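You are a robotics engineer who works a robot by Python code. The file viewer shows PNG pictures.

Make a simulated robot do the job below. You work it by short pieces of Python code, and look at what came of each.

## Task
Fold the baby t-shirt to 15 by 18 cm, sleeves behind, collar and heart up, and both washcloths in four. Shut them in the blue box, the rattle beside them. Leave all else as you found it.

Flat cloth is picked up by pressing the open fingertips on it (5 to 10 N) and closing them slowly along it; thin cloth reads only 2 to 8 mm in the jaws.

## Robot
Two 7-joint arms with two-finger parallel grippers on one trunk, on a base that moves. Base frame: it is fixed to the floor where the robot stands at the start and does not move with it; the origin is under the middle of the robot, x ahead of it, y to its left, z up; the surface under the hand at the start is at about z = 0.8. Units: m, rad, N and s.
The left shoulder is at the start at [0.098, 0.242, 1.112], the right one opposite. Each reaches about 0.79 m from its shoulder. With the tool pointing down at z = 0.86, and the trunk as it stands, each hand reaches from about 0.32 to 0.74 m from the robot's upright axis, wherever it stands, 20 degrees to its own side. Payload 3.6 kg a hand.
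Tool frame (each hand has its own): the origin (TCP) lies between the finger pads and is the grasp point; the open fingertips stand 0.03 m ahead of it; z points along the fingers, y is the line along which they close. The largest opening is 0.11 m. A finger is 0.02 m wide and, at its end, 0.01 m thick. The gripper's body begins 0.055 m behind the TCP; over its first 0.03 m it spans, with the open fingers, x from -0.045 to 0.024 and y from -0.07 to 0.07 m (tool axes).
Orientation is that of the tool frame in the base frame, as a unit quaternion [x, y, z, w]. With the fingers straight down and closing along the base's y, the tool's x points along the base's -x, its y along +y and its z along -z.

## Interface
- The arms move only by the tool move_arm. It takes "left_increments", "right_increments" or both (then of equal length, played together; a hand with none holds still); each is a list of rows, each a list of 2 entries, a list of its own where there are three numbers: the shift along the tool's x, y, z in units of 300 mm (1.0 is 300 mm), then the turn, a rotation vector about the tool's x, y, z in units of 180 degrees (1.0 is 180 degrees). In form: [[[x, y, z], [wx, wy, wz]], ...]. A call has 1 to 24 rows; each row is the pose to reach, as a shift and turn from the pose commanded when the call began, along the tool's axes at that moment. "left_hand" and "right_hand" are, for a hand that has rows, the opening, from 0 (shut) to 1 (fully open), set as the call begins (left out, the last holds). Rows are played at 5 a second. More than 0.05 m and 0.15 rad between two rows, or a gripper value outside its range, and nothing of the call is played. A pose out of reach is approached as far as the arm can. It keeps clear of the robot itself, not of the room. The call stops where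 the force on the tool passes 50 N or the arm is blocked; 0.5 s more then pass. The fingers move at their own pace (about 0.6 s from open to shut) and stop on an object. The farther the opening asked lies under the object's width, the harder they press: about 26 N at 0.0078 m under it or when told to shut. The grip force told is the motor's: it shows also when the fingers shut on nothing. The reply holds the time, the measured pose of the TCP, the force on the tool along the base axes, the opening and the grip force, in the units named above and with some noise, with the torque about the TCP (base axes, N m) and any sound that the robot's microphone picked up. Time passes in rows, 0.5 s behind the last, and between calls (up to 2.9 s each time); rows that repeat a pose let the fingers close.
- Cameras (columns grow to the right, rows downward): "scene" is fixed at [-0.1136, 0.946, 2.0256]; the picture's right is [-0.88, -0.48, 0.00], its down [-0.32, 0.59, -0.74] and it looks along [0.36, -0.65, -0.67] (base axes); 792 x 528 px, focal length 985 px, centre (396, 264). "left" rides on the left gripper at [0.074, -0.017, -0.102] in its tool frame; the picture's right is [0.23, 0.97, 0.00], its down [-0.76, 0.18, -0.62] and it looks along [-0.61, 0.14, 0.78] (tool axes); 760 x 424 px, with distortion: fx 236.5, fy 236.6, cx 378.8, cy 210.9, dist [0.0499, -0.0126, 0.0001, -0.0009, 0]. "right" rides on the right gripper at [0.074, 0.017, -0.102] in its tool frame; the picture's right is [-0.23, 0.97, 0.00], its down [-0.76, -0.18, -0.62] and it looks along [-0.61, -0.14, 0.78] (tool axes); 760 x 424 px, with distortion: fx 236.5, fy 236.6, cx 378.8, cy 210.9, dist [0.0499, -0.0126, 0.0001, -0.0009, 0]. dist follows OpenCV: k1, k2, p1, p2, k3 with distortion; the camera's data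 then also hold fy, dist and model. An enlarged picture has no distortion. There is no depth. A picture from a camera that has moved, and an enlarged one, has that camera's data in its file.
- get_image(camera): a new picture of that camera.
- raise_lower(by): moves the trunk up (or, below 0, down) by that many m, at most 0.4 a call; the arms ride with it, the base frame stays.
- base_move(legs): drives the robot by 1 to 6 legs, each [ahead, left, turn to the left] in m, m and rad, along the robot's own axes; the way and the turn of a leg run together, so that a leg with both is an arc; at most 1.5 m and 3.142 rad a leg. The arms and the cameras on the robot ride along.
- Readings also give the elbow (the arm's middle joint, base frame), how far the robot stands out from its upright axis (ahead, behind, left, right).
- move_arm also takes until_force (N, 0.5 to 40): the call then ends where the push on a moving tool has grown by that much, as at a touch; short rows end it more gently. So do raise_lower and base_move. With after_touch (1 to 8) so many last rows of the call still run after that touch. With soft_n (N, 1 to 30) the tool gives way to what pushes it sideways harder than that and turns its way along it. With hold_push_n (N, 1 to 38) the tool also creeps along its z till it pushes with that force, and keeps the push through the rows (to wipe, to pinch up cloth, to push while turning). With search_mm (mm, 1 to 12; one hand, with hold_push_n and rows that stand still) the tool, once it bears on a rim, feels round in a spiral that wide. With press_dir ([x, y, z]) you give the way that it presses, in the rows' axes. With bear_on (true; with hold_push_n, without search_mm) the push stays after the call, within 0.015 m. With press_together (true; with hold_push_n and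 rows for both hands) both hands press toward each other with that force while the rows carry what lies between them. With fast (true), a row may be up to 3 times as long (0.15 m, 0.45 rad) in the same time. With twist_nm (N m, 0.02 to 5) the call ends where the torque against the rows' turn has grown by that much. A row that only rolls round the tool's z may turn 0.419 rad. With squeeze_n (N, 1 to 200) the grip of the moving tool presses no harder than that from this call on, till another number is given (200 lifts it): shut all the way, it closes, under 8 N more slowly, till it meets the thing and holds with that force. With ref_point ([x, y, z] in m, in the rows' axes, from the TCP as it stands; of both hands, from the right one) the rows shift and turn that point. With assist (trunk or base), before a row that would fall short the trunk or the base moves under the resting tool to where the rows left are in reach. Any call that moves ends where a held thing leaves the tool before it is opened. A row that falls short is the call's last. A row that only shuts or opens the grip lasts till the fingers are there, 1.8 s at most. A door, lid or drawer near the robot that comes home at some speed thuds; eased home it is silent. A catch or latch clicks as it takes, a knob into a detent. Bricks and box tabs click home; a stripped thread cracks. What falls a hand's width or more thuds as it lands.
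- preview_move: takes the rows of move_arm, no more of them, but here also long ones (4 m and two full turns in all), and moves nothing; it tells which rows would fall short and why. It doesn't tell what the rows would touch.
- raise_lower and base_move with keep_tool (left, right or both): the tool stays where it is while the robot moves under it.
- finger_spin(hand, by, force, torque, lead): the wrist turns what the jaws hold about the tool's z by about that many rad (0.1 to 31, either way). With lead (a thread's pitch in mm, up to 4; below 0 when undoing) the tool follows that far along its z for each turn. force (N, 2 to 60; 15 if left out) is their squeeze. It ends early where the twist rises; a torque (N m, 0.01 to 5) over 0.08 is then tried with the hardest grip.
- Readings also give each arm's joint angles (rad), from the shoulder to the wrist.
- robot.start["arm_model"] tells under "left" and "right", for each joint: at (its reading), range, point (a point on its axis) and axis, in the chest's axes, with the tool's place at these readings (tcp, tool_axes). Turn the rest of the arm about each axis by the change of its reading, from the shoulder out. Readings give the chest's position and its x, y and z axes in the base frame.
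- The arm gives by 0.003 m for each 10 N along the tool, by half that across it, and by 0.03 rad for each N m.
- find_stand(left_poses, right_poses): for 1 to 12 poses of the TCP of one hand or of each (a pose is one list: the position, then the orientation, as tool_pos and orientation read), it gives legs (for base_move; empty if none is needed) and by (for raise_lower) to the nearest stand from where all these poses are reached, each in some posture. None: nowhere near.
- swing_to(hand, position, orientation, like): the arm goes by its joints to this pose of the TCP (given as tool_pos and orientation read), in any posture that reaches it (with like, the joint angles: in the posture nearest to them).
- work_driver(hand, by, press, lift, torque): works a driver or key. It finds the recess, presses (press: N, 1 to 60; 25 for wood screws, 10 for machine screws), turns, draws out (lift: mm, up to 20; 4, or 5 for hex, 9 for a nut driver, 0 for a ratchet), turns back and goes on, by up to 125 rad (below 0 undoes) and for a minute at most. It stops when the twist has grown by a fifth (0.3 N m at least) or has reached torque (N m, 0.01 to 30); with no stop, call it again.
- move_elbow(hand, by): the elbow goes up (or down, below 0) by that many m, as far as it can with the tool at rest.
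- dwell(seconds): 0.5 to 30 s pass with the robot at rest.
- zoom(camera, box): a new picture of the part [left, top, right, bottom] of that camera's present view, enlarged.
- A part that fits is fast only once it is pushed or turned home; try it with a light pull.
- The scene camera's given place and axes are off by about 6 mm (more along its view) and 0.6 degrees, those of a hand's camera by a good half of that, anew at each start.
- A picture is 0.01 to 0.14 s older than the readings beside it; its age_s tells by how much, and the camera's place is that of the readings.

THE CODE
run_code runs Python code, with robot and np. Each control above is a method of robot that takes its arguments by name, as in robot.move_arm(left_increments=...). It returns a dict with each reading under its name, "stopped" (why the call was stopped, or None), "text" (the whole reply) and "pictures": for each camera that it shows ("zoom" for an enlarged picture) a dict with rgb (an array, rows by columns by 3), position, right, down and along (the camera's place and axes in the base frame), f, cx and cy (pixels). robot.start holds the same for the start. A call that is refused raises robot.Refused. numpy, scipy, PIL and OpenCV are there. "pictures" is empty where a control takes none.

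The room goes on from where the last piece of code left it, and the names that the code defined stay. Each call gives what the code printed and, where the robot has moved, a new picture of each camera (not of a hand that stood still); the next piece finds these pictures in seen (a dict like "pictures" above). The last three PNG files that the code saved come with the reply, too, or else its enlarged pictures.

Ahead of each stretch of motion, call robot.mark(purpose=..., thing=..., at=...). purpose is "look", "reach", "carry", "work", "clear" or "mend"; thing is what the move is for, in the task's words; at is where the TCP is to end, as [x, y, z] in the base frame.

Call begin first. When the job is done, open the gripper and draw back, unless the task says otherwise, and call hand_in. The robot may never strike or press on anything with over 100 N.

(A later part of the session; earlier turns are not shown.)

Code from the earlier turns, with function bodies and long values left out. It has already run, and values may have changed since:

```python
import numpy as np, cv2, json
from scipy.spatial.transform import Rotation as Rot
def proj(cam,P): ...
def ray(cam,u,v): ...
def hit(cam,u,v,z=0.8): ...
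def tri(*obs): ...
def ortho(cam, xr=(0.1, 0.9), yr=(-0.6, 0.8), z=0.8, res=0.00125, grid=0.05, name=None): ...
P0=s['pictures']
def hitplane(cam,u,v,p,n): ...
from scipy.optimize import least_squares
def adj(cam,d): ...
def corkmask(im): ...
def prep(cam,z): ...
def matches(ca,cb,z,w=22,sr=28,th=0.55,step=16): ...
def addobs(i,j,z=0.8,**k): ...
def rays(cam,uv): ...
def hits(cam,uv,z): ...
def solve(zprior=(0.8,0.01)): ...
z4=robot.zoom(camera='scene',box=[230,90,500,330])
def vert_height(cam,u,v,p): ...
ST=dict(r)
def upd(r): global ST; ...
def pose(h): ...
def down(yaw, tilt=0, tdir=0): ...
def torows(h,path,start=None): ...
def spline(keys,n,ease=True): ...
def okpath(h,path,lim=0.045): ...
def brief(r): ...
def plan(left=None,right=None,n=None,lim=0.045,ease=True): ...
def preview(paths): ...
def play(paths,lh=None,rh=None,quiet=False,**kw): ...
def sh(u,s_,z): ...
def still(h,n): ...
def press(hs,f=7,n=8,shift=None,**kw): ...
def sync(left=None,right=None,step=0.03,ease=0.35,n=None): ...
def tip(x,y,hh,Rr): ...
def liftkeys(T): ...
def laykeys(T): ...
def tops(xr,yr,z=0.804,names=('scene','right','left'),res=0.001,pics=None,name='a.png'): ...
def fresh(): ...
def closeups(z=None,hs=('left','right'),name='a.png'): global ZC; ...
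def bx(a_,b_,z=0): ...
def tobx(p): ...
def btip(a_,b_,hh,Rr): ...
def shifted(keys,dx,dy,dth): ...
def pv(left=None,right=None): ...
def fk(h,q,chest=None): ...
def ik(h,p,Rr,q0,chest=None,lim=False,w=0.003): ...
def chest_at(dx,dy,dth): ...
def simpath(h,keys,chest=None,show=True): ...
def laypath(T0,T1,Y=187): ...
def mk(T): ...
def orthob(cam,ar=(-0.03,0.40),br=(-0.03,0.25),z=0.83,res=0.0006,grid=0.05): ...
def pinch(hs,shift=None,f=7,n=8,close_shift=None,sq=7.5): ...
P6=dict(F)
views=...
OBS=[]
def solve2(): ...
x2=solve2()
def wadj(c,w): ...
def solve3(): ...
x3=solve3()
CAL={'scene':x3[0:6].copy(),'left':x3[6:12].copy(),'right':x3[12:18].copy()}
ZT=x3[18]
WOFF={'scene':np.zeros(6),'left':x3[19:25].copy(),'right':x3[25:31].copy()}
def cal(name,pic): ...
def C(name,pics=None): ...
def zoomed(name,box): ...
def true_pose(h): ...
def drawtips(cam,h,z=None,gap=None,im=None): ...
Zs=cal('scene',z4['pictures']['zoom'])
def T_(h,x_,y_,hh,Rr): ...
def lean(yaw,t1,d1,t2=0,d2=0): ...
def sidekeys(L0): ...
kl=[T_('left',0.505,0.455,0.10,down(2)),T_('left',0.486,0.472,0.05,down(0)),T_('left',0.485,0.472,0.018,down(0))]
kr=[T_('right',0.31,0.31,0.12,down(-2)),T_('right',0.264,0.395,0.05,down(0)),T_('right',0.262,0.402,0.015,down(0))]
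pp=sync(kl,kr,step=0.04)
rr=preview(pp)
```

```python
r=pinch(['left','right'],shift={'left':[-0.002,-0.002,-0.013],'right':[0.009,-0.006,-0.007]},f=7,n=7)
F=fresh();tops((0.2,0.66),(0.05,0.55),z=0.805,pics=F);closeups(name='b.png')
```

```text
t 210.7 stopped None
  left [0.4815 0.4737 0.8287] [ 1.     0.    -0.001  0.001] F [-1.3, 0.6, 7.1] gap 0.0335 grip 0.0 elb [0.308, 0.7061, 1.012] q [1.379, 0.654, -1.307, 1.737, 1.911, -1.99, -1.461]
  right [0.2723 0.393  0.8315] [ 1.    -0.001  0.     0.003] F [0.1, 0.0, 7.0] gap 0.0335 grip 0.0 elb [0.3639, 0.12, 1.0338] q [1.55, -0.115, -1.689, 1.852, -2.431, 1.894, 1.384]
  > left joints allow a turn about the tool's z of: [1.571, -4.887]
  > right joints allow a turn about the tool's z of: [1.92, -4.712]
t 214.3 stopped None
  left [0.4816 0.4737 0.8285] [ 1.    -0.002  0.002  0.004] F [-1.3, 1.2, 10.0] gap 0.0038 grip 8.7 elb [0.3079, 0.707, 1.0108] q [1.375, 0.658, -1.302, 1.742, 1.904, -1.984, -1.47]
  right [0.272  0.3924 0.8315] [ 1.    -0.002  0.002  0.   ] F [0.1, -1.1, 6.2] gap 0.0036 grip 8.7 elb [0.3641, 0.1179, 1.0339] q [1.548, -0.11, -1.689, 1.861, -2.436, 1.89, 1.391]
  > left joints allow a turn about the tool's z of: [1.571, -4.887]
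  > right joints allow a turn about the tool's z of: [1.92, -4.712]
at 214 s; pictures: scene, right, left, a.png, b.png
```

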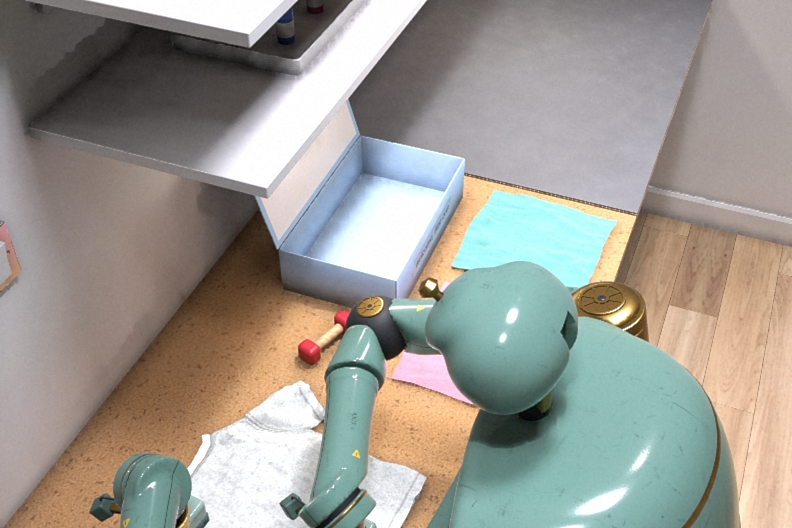

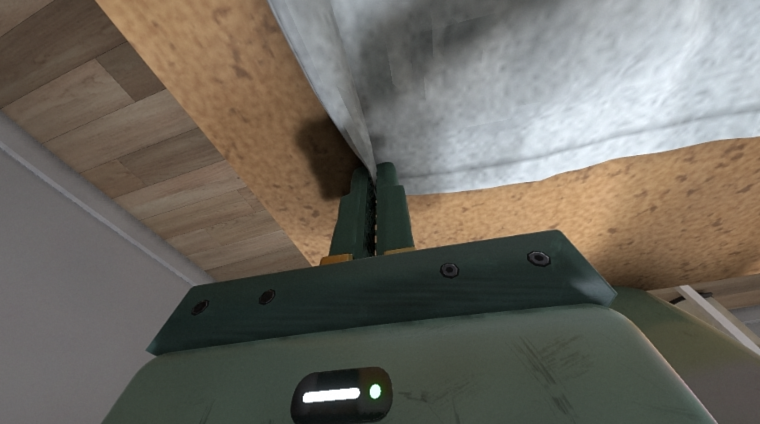

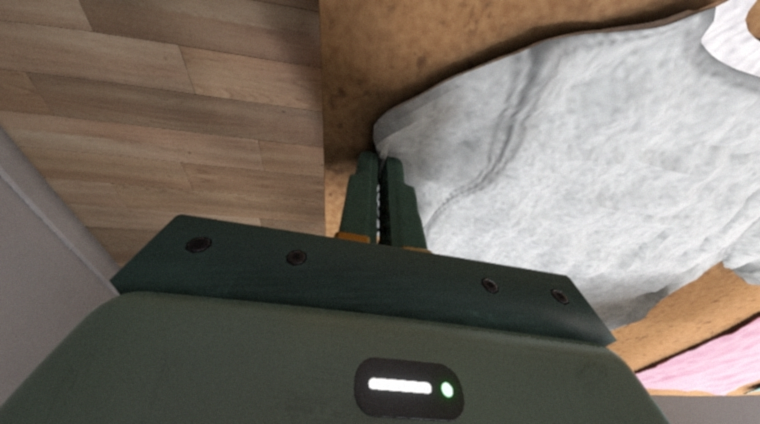

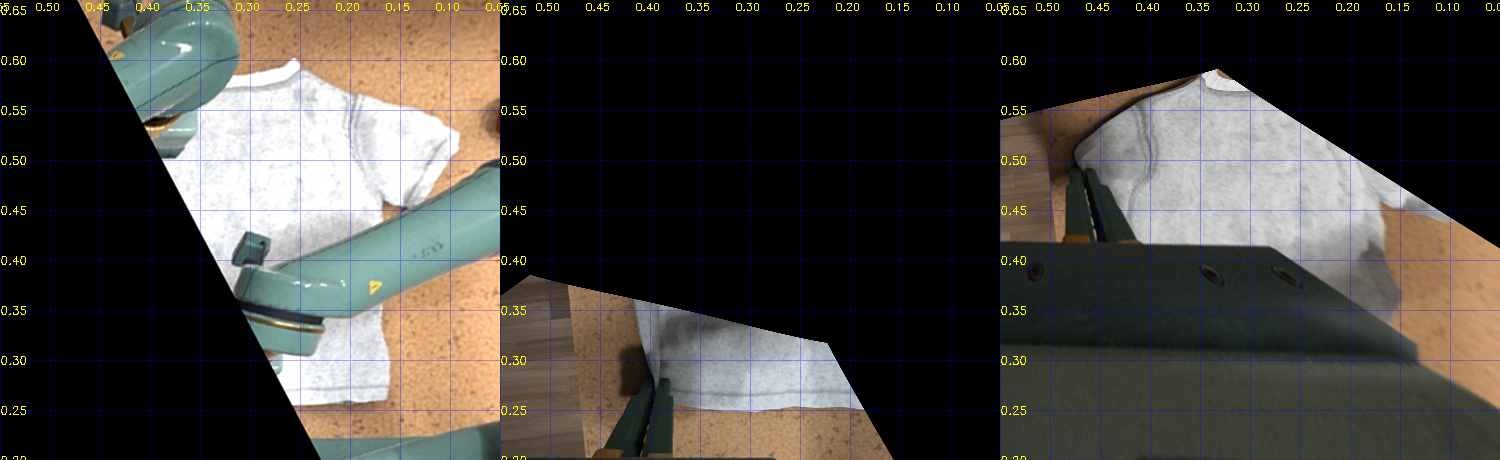

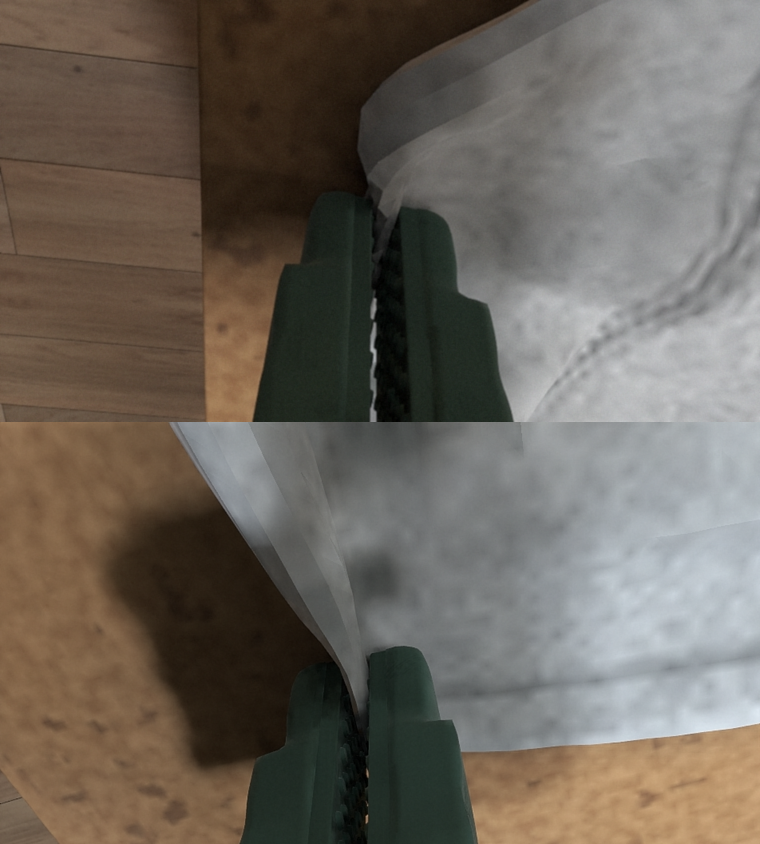

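```python
kl=[T_('left',0.485,0.468,0.03,down(0)),T_('left',0.492,0.44,0.075,down(0,3,90)),T_('left',0.498,0.38,0.098,down(0,10,90)),T_('left',0.50,0.315,0.075,down(0,19,90)),T_('left',0.50,0.272,0.022,down(0,25,90))]
kr=[T_('right',0.271,0.393,0.012,down(0)),T_('right',0.271,0.385,0.023,down(0,8,90)),T_('right',0.271,0.37,0.03,down(0,17,90)),T_('right',0.271,0.352,0.027,down(0,27,90)),T_('right',0.271,0.339,0.017,down(0,35,90))]
robot.mark(purpose='work',thing='baby t-shirt',at=list(kl[-1][0]))
pp=sync(kl,kr,step=0.025);rr=preview(pp)
if 'every row' in rr['text']:
    r=play(pp,lh=0,rh=0,squeeze_n=18)
    F=fresh();tops((0.2,0.66),(0.05,0.55),z=0.808,pics=F);closeups(name='b.png')
```

```text
17 every row is in reach
t 218.2 stopped None
  left [0.4997 0.264  0.8457] [ 0.976  0.001 -0.001 -0.219] F [-0.6, 0.1, 0.7] gap 0.0035 grip 15.2 elb [0.3549, 0.4291, 1.0641] q [1.644, -0.265, -1.693, 0.871, 2.166, -2.292, -1.173]
  right [0.272  0.3188 0.8391] [ 0.955 -0.001 -0.001 -0.297] F [-0.1, 0.9, -0.1] gap 0.0034 grip 15.0 elb [0.31, -0.073, 0.9582] q [1.22, 0.515, -1.513, 2.363, -2.613, 1.377, 1.419]
  > left joints allow a turn about the tool's z of: [2.094, -4.538]
  > right joints allow a turn about the tool's z of: [1.92, -2.618]
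at 218 s; pictures: scene, right, left, a.png, b.png
```

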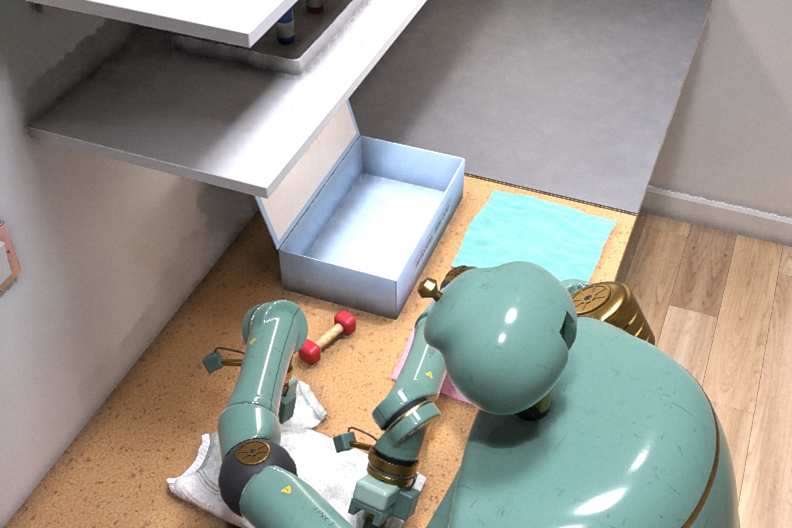

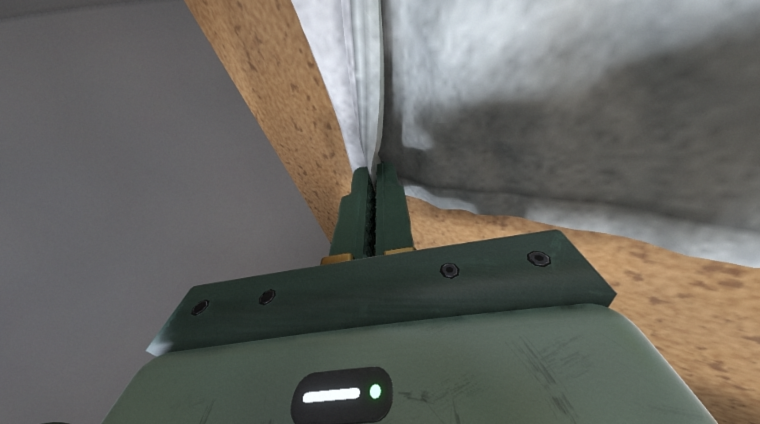

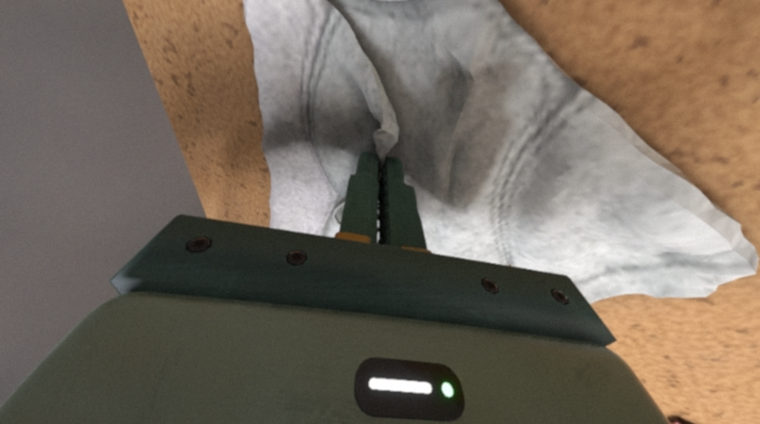

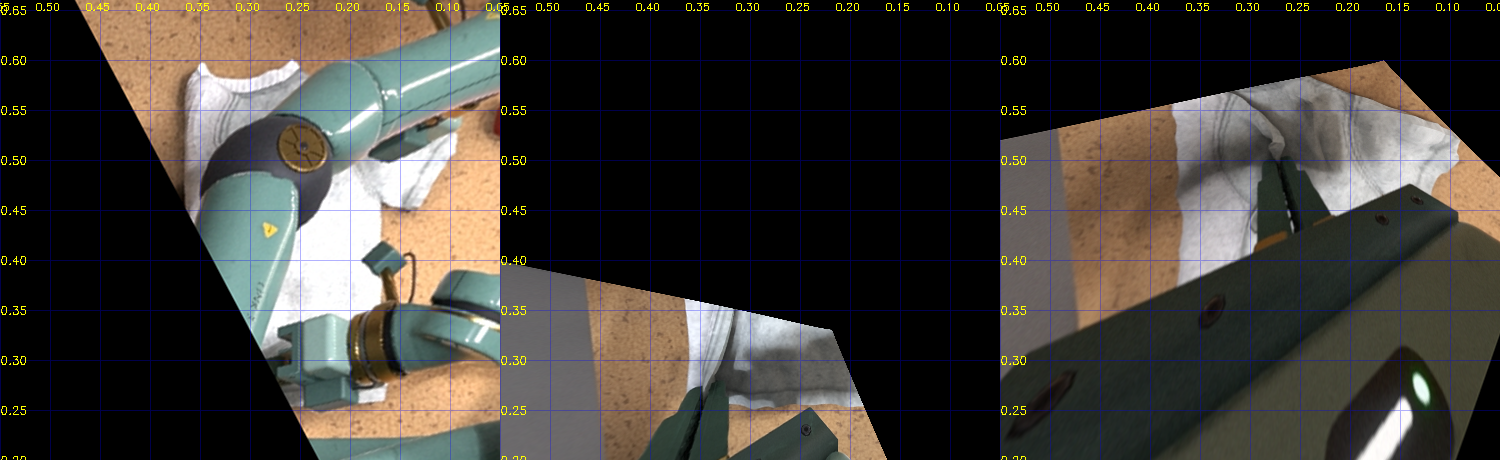

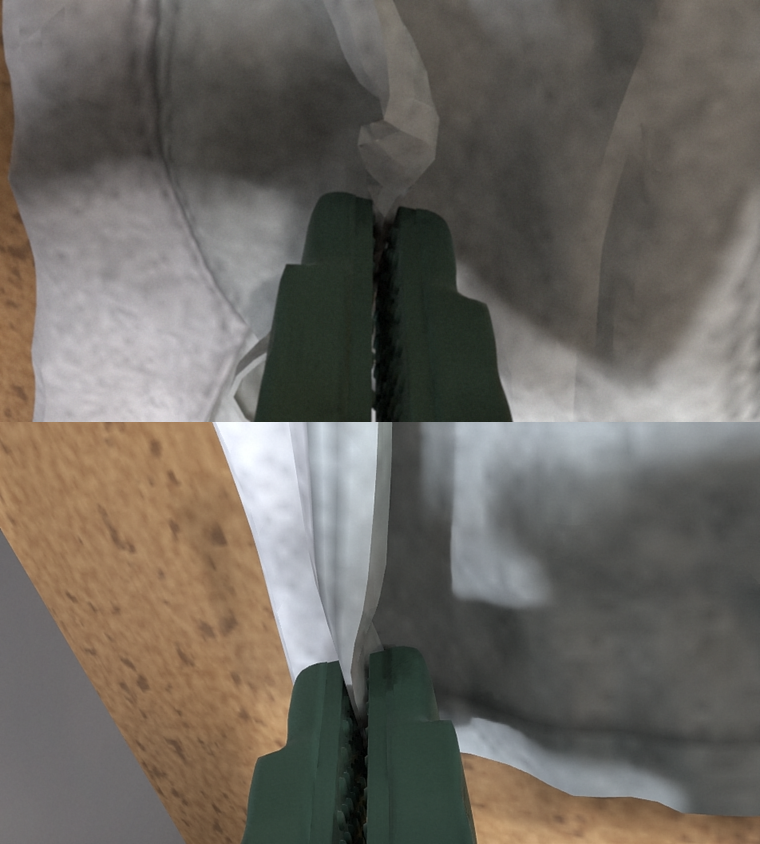

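```python
robot.mark(purpose='clear',thing='baby t-shirt',at=[0.52,0.21,0.94])
pl,Rl=pose('left');pr,Rr_=pose('right')
r=play({'left':[(pl+[0,-0.001*i,0.001*i],Rl) for i in range(1,3)],'right':[(pr+[0,-0.001*i,0.0015*i],Rr_) for i in range(1,3)]},lh=0.022,rh=0.022,quiet=True)
kl=[(pl+[0,-0.02,0.04],down(0,22,90)),(np.array([0.53,0.235,0.935]),down(0))]
kr=[(pr+[0,-0.026,0.038],down(0,30,90)),(np.array([0.305,0.275,0.935]),down(0))]
r=play(sync(kl,kr,step=0.04),quiet=True)
robot.mark(purpose='reach',thing='baby t-shirt',at=[0.515,0.12,0.845])
r=upd(robot.base_move(legs=[[-0.03,-0.10,-0.01]]));brief(r);print(r['robot x, y, heading'])
F=fresh();tops((0.2,0.66),(0.05,0.5),z=0.806,pics=F)
```

```text
t 222.9 stopped None
  left [0.4987 0.1291 0.9349] [ 1.    -0.005 -0.002 -0.002] F [0.2, 0.2, 0.3] gap 0.0225 grip 0.0 elb [0.341, 0.3699, 1.094] q [1.717, -0.117, -1.379, 0.991, 2.119, -2.105, -1.339]
  right [0.2732 0.172  0.9356] [ 1.    -0.002  0.003  0.001] F [0.1, -0.6, 0.1] gap 0.0224 grip 0.1 elb [0.342, -0.107, 1.1101] q [1.784, 0.281, -1.51, 2.201, -2.204, 1.993, 1.265]
[-0.0602, 0.1917, -0.0]
at 223 s; pictures: scene, right, left, a.png
```

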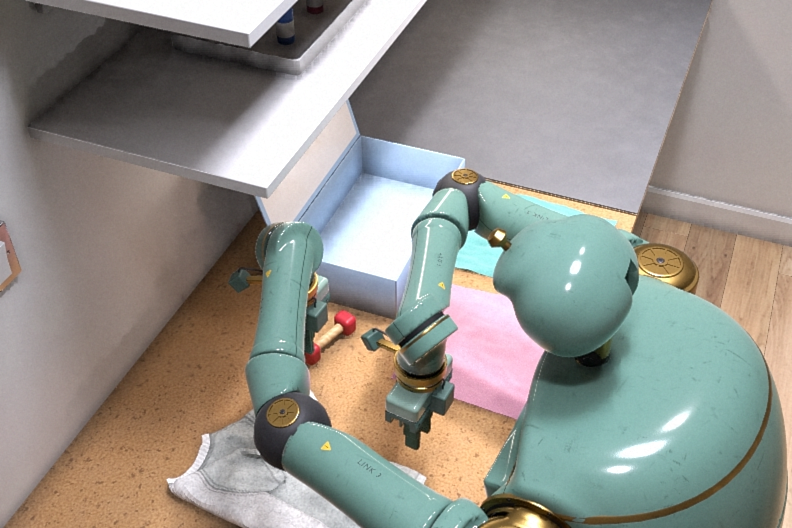

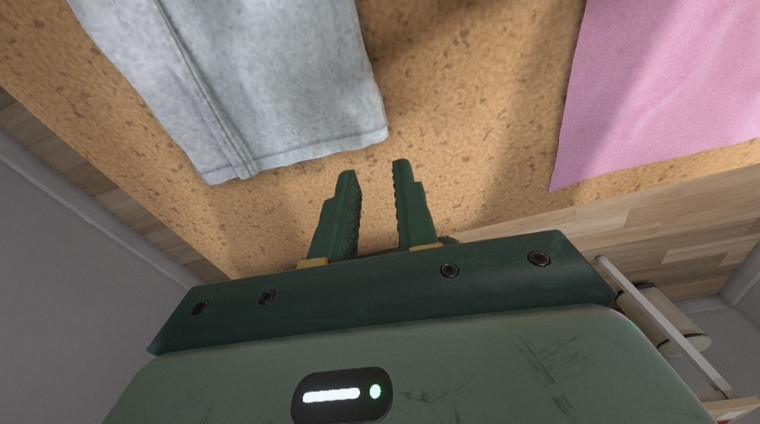

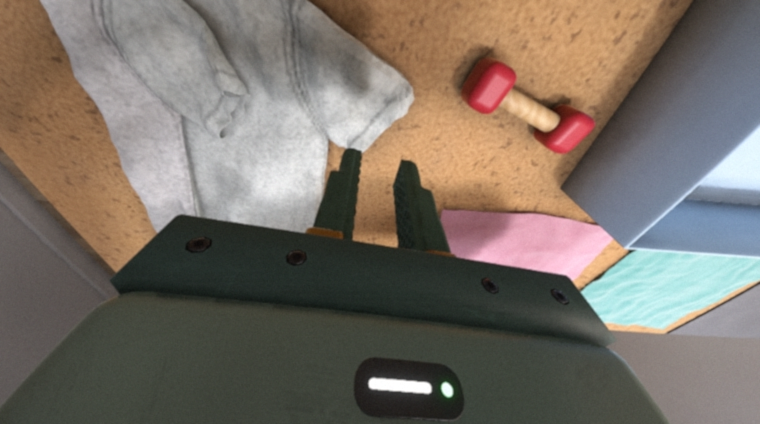

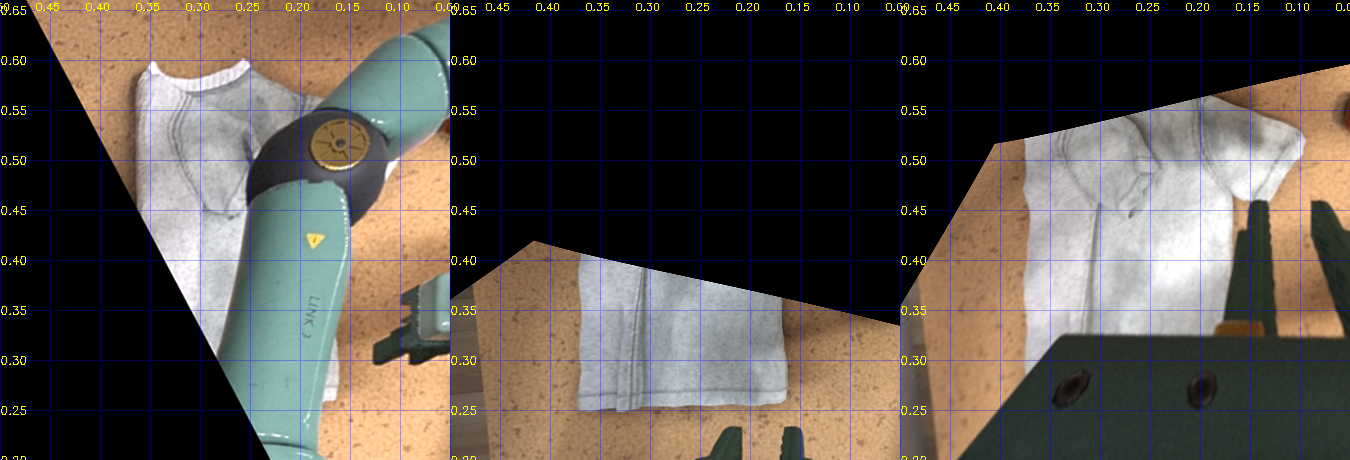

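```python
kl=[T_('left',0.513,0.116,0.05,down(0)),T_('left',0.515,0.114,0.018,down(0))]
kr=[T_('right',0.278,0.182,0.05,down(0)),T_('right',0.278,0.183,0.015,down(0))]
pp=sync(kl,kr,step=0.035);rr=preview(pp)
if 'every row' in rr['text']:
    r=play(pp,lh=0.034,rh=0.034);closeups(0.802)
```

```text
4 every row is in reach
t 224.3 stopped None
  left [0.5141 0.119  0.8479] [ 1.    -0.002  0.     0.001] F [0.0, -0.1, 0.6] gap 0.0344 grip 0.1 elb [0.3281, 0.341, 1.0479] q [1.562, -0.213, -1.388, 0.777, 1.862, -1.908, -1.562]
  right [0.2786 0.1803 0.8444] [ 1.     0.001 -0.002  0.001] F [0.0, -0.3, 0.1] gap 0.0344 grip 0.0 elb [0.3381, -0.1018, 1.055] q [1.621, 0.265, -1.688, 2.128, -2.377, 1.845, 1.292]
  > left joints allow a turn about the tool's z of: [1.396, -4.712]
  > right joints allow a turn about the tool's z of: [2.094, -4.538]
at 224 s; pictures: scene, right, left, a.png
```

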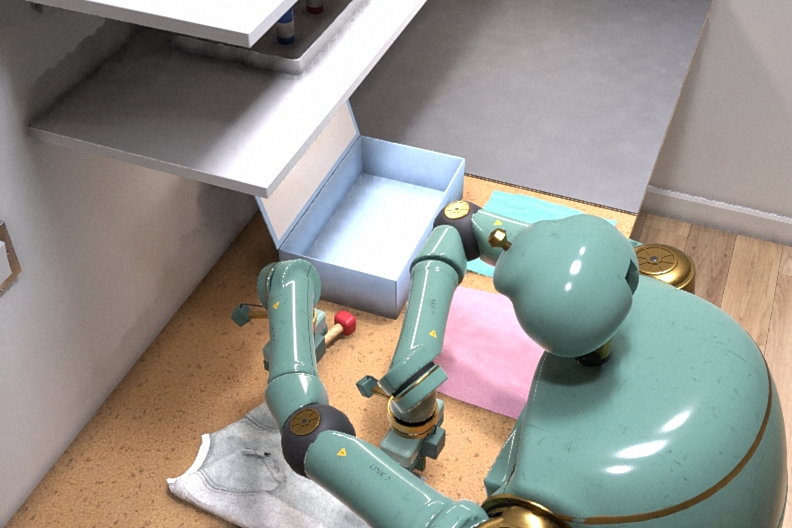

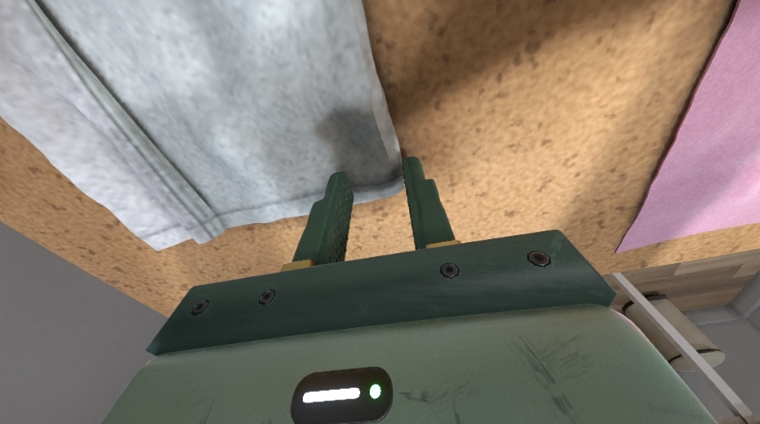

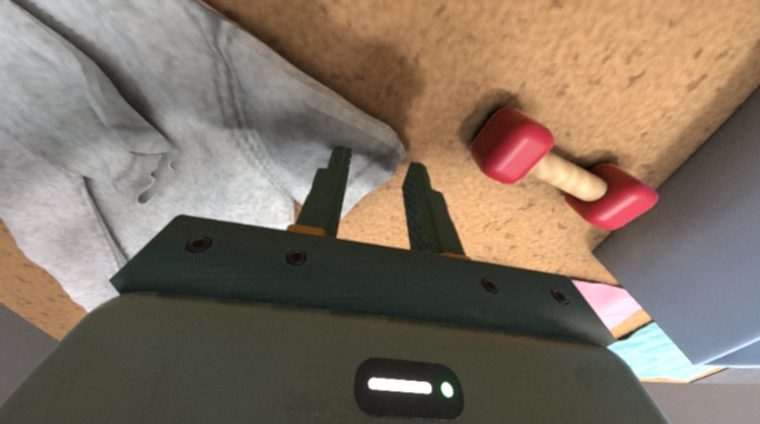

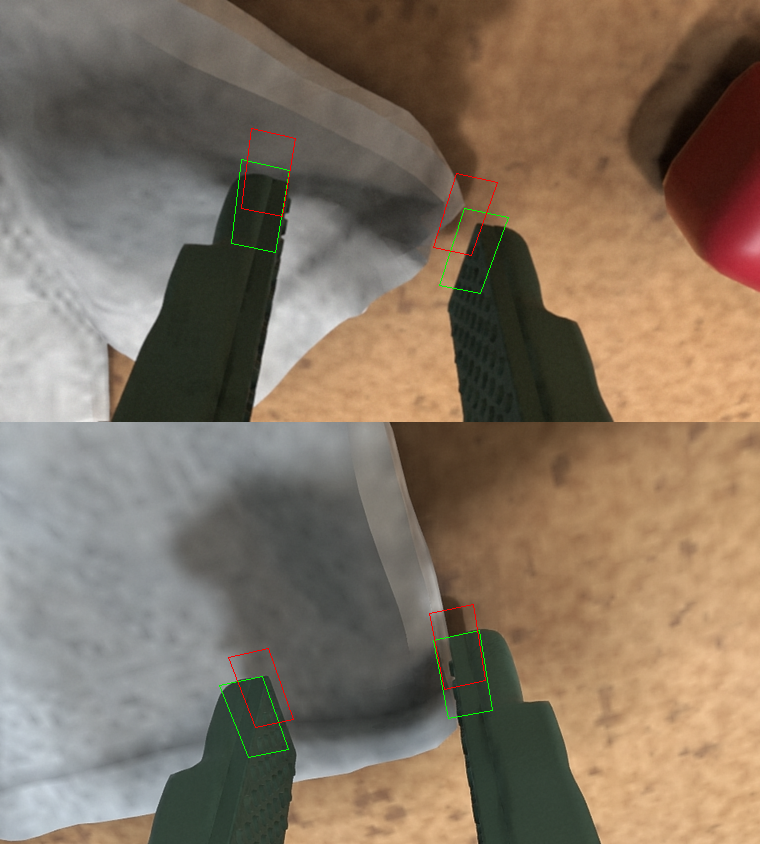

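```python
r=pinch(['left','right'],shift={'left':[0.0,0.002,-0.013],'right':[0.002,0.001,-0.007]},f=7,n=7)
F=fresh();tops((0.2,0.66),(0.05,0.5),z=0.806,pics=F);closeups(name='b.png')
```

```text
t 225.8 stopped None
  left [0.5145 0.1205 0.8297] [ 1.    -0.002  0.001 -0.002] F [-0.6, 0.8, 6.7] gap 0.0336 grip 0.3 elb [0.3239, 0.3379, 1.0391] q [1.531, -0.223, -1.395, 0.742, 1.817, -1.868, -1.6]
  right [0.2806 0.1816 0.8314] [ 1.     0.    -0.001 -0.001] F [0.2, -1.6, 7.3] gap 0.0342 grip 0.0 elb [0.337, -0.1021, 1.0468] q [1.597, 0.262, -1.709, 2.107, -2.4, 1.82, 1.29]
  > left joints allow a turn about the tool's z of: [1.396, -4.712]
  > right joints allow a turn about the tool's z of: [2.094, -4.712]
t 229.5 stopped None
  left [0.514  0.1213 0.8296] [ 1.     0.     0.003 -0.001] F [-0.8, 1.2, 7.2] gap 0.0034 grip 8.4 elb [0.325, 0.34, 1.038] q [1.527, -0.218, -1.391, 0.752, 1.813, -1.868, -1.593]
  right [0.2803 0.1821 0.8318] [ 1.     0.002 -0.001 -0.004] F [-1.0, 0.8, 5.4] gap 0.0043 grip 9.1 elb [0.337, -0.1021, 1.0468] q [1.595, 0.265, -1.707, 2.108, -2.398, 1.817, 1.29]
  > left joints allow a turn about the tool's z of: [1.396, -4.712]
  > right joints allow a turn about the tool's z of: [2.094, -4.712]
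at 230 s; pictures: scene, right, left, a.png, b.png
```

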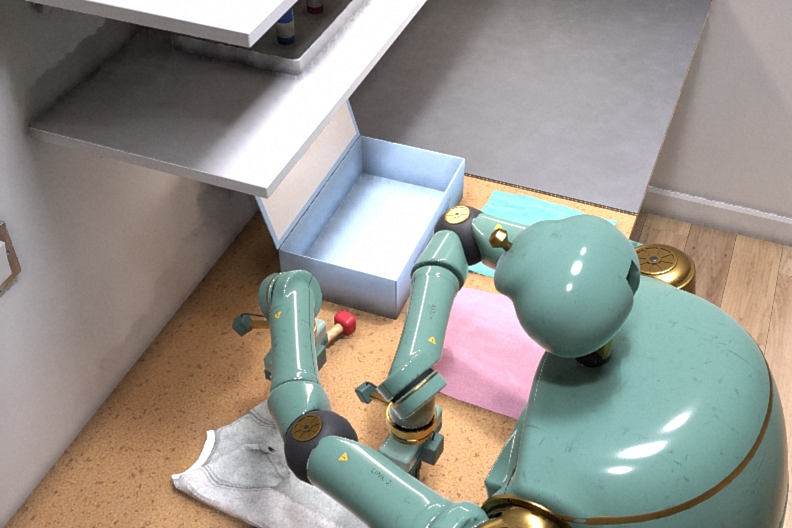

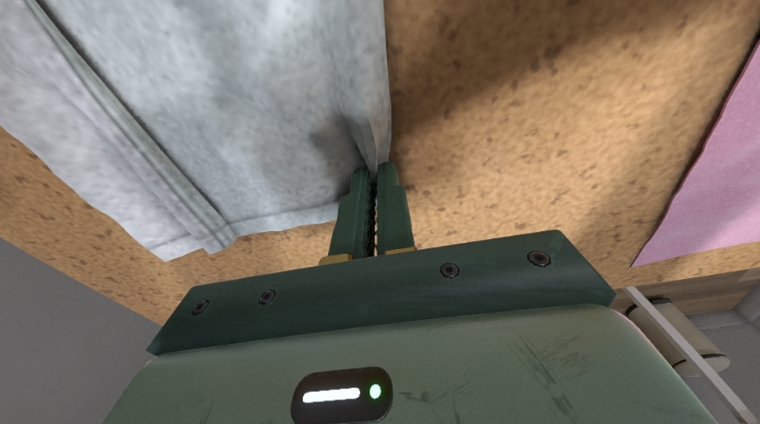

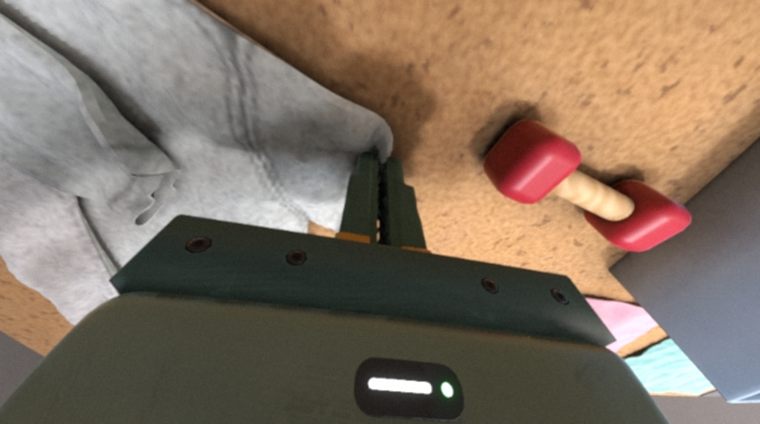

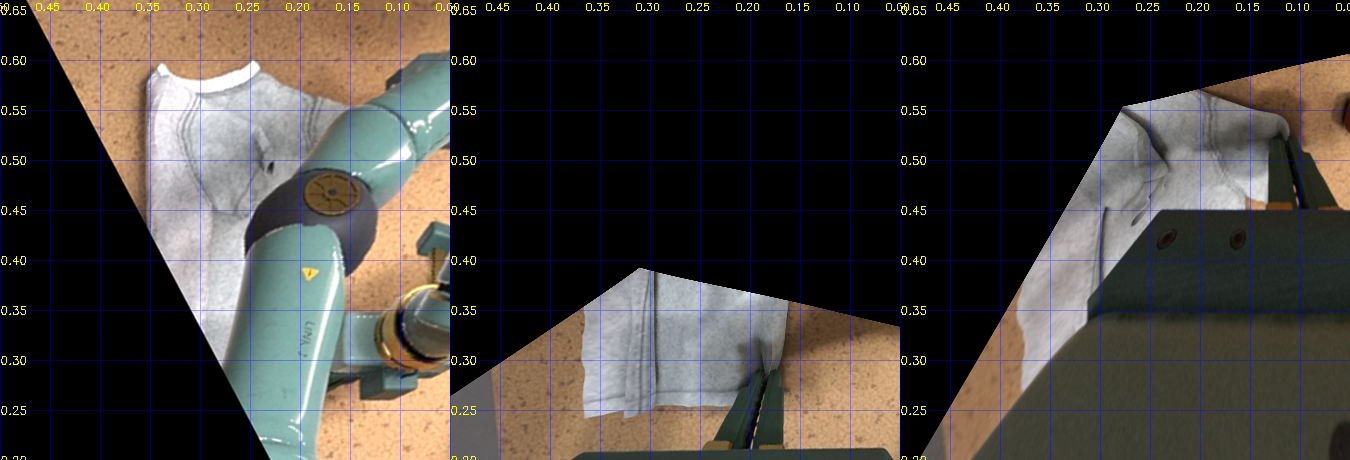

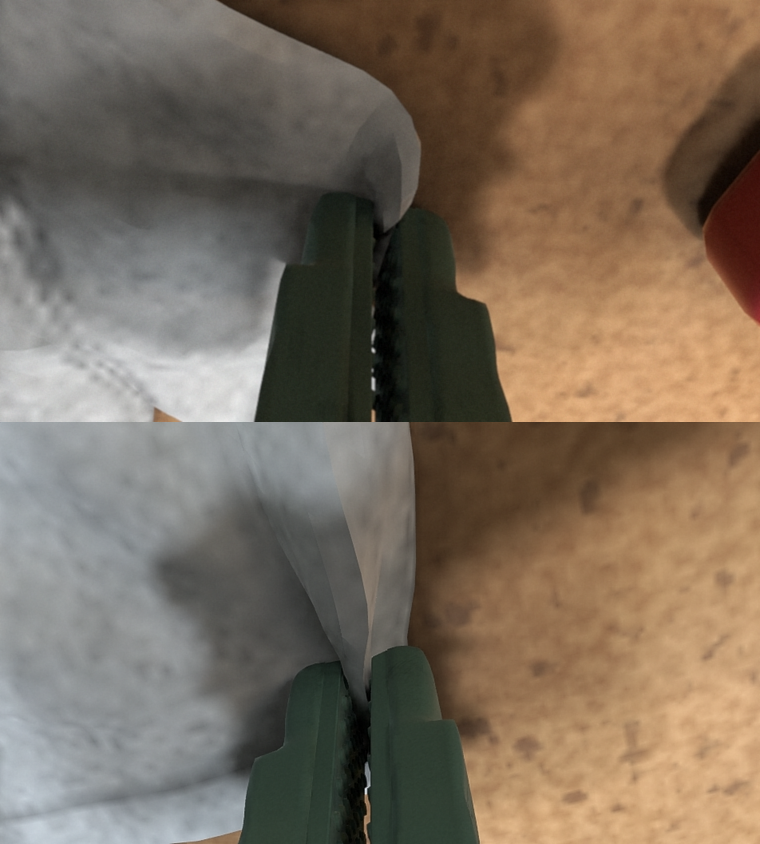

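```python
kl=[T_('left',0.514,0.12,0.03,down(0)),T_('left',0.513,0.148,0.072,down(0,3,-90)),T_('left',0.512,0.205,0.094,down(0,10,-90)),T_('left',0.511,0.265,0.075,down(0,19,-90)),T_('left',0.51,0.304,0.03,down(0,25,-90))]
kr=[T_('right',0.279,0.187,0.012,down(0)),T_('right',0.279,0.195,0.023,down(0,8,-90)),T_('right',0.279,0.21,0.03,down(0,17,-90)),T_('right',0.279,0.228,0.027,down(0,27,-90)),T_('right',0.279,0.241,0.017,down(0,35,-90))]
robot.mark(purpose='work',thing='baby t-shirt',at=list(kl[-1][0]))
pp=sync(kl,kr,step=0.025);rr=preview(pp)
if 'every row' in rr['text']:
    r=play(pp,lh=0,rh=0,squeeze_n=18)
    F=fresh();tops((0.2,0.66),(0.05,0.5),z=0.81,pics=F)
```

```text
16 every row is in reach
t 233.2 stopped None
  left [0.5093 0.321  0.8536] [0.977 0.003 0.    0.215] F [0.5, 0.0, 0.1] gap 0.0029 grip 14.3 elb [0.2841, 0.5779, 0.9842] q [1.262, 0.553, -1.012, 1.484, 1.953, -1.763, -1.817]
  right [0.2802 0.2553 0.8383] [ 0.952 -0.001  0.001  0.306] F [0.3, -0.8, 0.6] gap 0.0039 grip 14.7 elb [0.3109, 0.1, 1.103] q [1.803, -0.407, -1.972, 1.41, -2.152, 2.227, 0.991]
  > left joints allow a turn about the tool's z of: [1.222, -5.585]
  > right joints allow a turn about the tool's z of: [2.269, -4.014]
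at 234 s; pictures: scene, right, left, a.png
```

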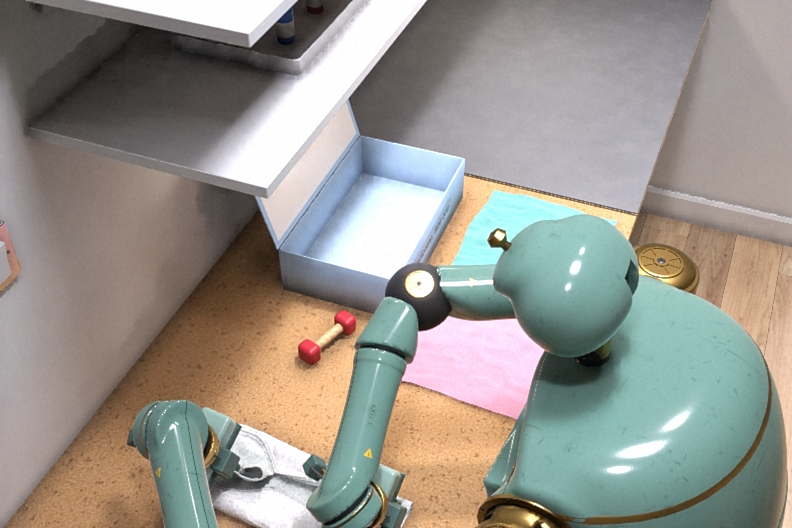

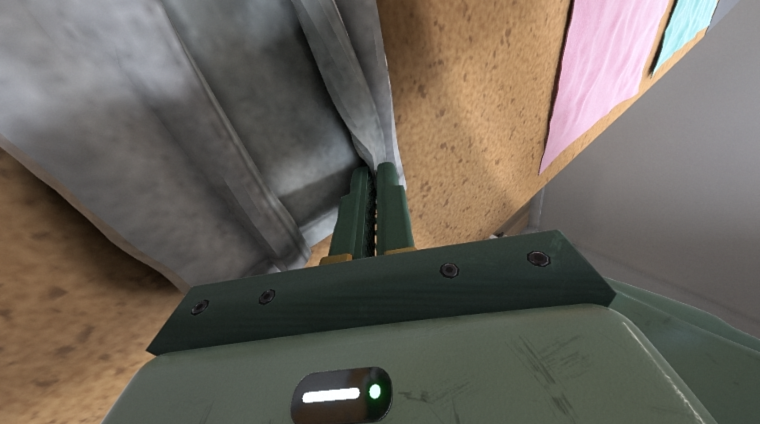

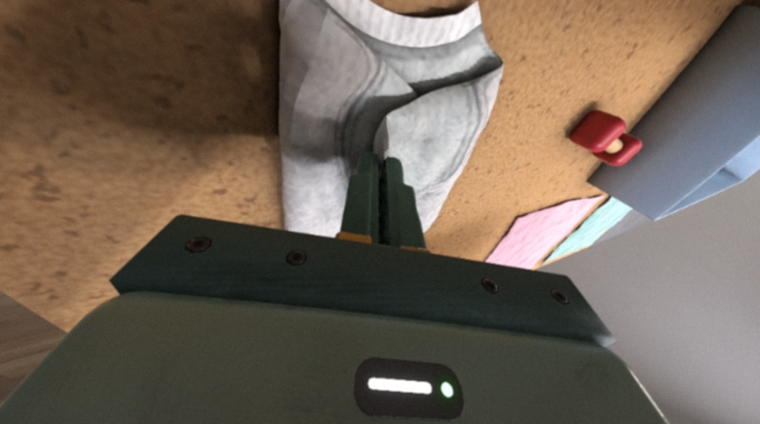

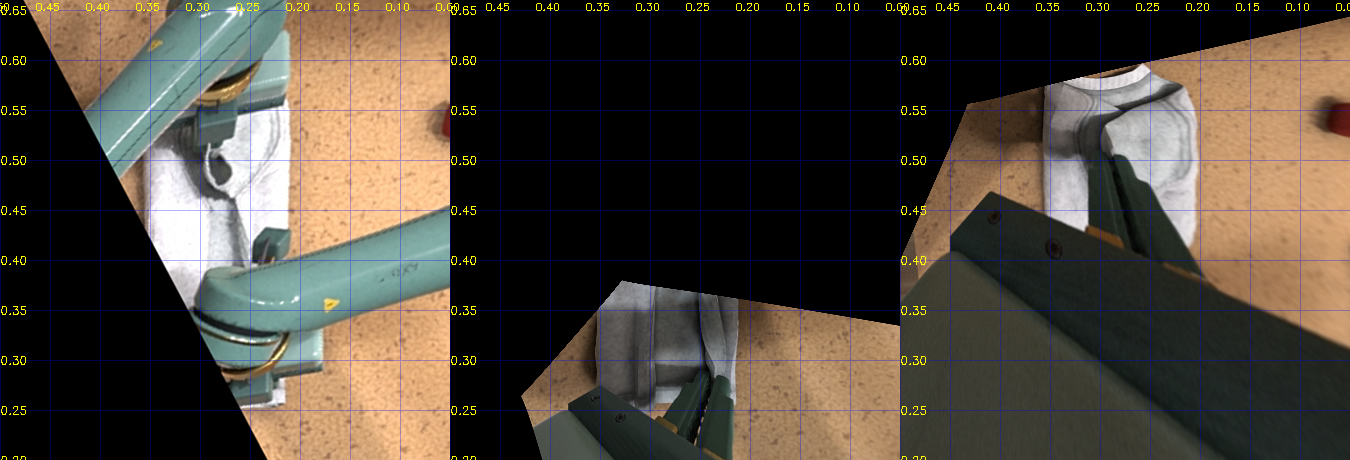

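```python
robot.mark(purpose='clear',thing='baby t-shirt',at=[0.50,0.20,0.94])
pl,Rl=pose('left');pr,Rr_=pose('right')
r=play({'left':[(pl+[0,0.001*i,0.001*i],Rl) for i in range(1,3)],'right':[(pr+[0,0.001*i,0.0015*i],Rr_) for i in range(1,3)]},lh=0.022,rh=0.022,quiet=True)
TL=12
def RL(yaw=90,t=0): return lean(yaw,TL,yaw+180,t,yaw-90)
def RR(yaw=-90,t=0): return lean(yaw,TL,yaw+180,t,yaw+90)
kl=[(pl+[0,0.02,0.04],down(3,22,-90)),(np.array([0.52,0.38,0.945]),down(45,10,-90)),T_('left',0.50,0.365,0.11,RL())]
kr=[(pr+[0,0.026,0.038],down(-3,30,-90)),(np.array([0.34,0.215,0.945]),down(-45)),T_('right',0.46,0.195,0.11,RR())]
pp=sync(kl,kr,step=0.04);rr=preview(pp)
if 'every row' in rr['text']:
    r=play(pp,lh=0.06,rh=0.06)
    F=fresh();tops((0.2,0.66),(0.05,0.5),z=0.81,pics=F)
```

```text
18 every row is in reach
t 239.1 stopped None
  left [0.4996 0.3755 0.9388] [ 0.703  0.703 -0.074  0.072] F [0.3, 0.3, 0.5] gap 0.0601 grip 0.0 elb [0.2921, 0.6138, 1.0961] q [1.717, 0.702, -1.414, 1.576, 2.232, -1.845, -0.115]
  right [0.4608 0.1855 0.9391] [ 0.704 -0.702 -0.074 -0.075] F [0.0, 0.0, 0.0] gap 0.0599 grip 0.1 elb [0.336, -0.104, 1.047] q [1.55, 0.265, -1.196, 1.562, -2.44, 2.059, 2.101]
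  > left joints allow a turn about the tool's z of: [3.491, -3.665]
  > right joints allow a turn about the tool's z of: [1.047, -5.236]
at 239 s; pictures: scene, right, left, a.png
```

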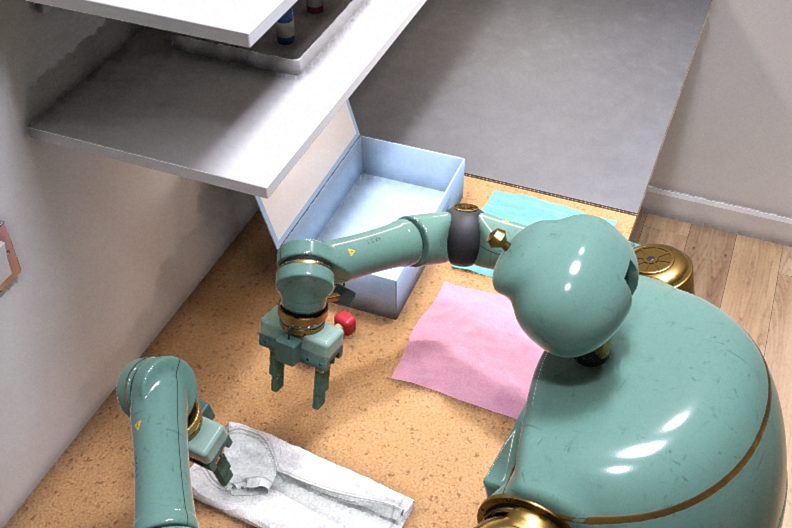

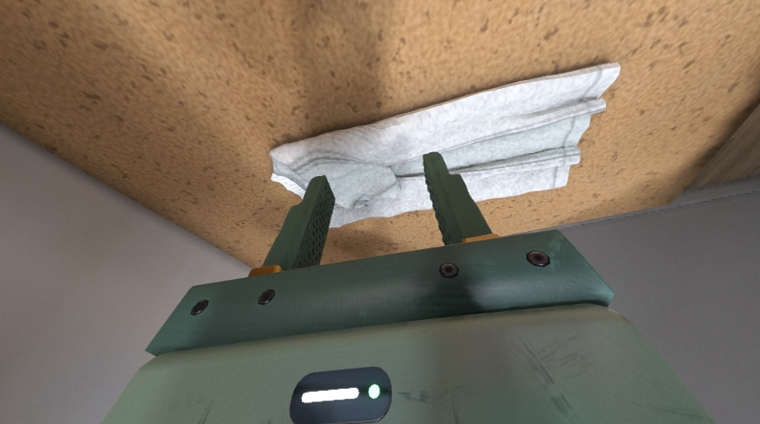

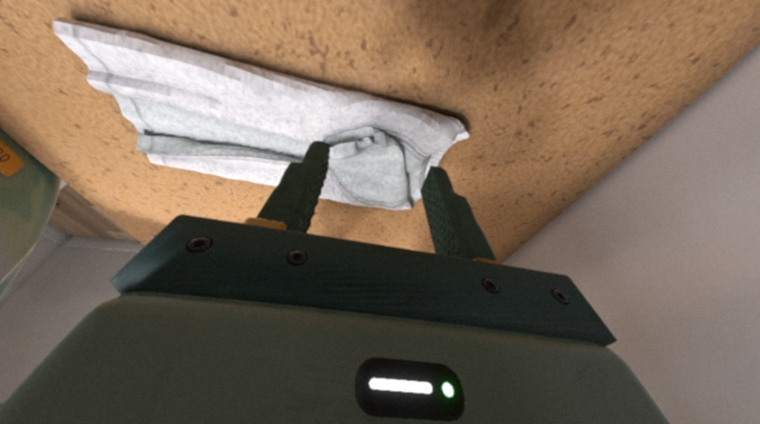

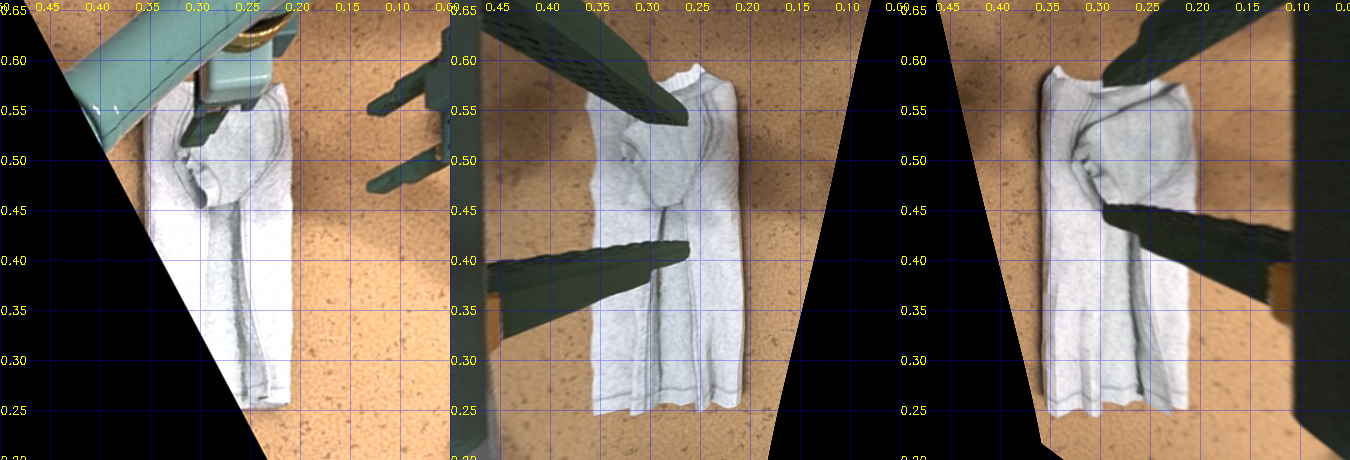

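```python
def both(x_,hh,yl=0.347,yr=0.218,t=0): return T_('left',x_,yl,hh,RL(90,t)),T_('right',x_,yr,hh,RR(-90,t))
ks=[both(0.535,0.04),both(0.535,0.01),both(0.42,0.04),both(0.42,0.01),both(0.27,0.04,0.336,0.232),both(0.27,0.0,0.336,0.232),both(0.42,0.14,0.336,0.232,-5),both(0.55,0.04,0.336,0.232,-12)]
print(pv([k[0] for k in ks],[k[1] for k in ks]))
```

```text
right hand would fall short: row 24 (row 24: the arm is stretched; short by 0.008 m and 0.0 rad; the last pose is in reach with the trunk moved by -0.15 m; with assist the robot looks for a place from which the rows are in reach)
at 239 s; pictures: scene
```

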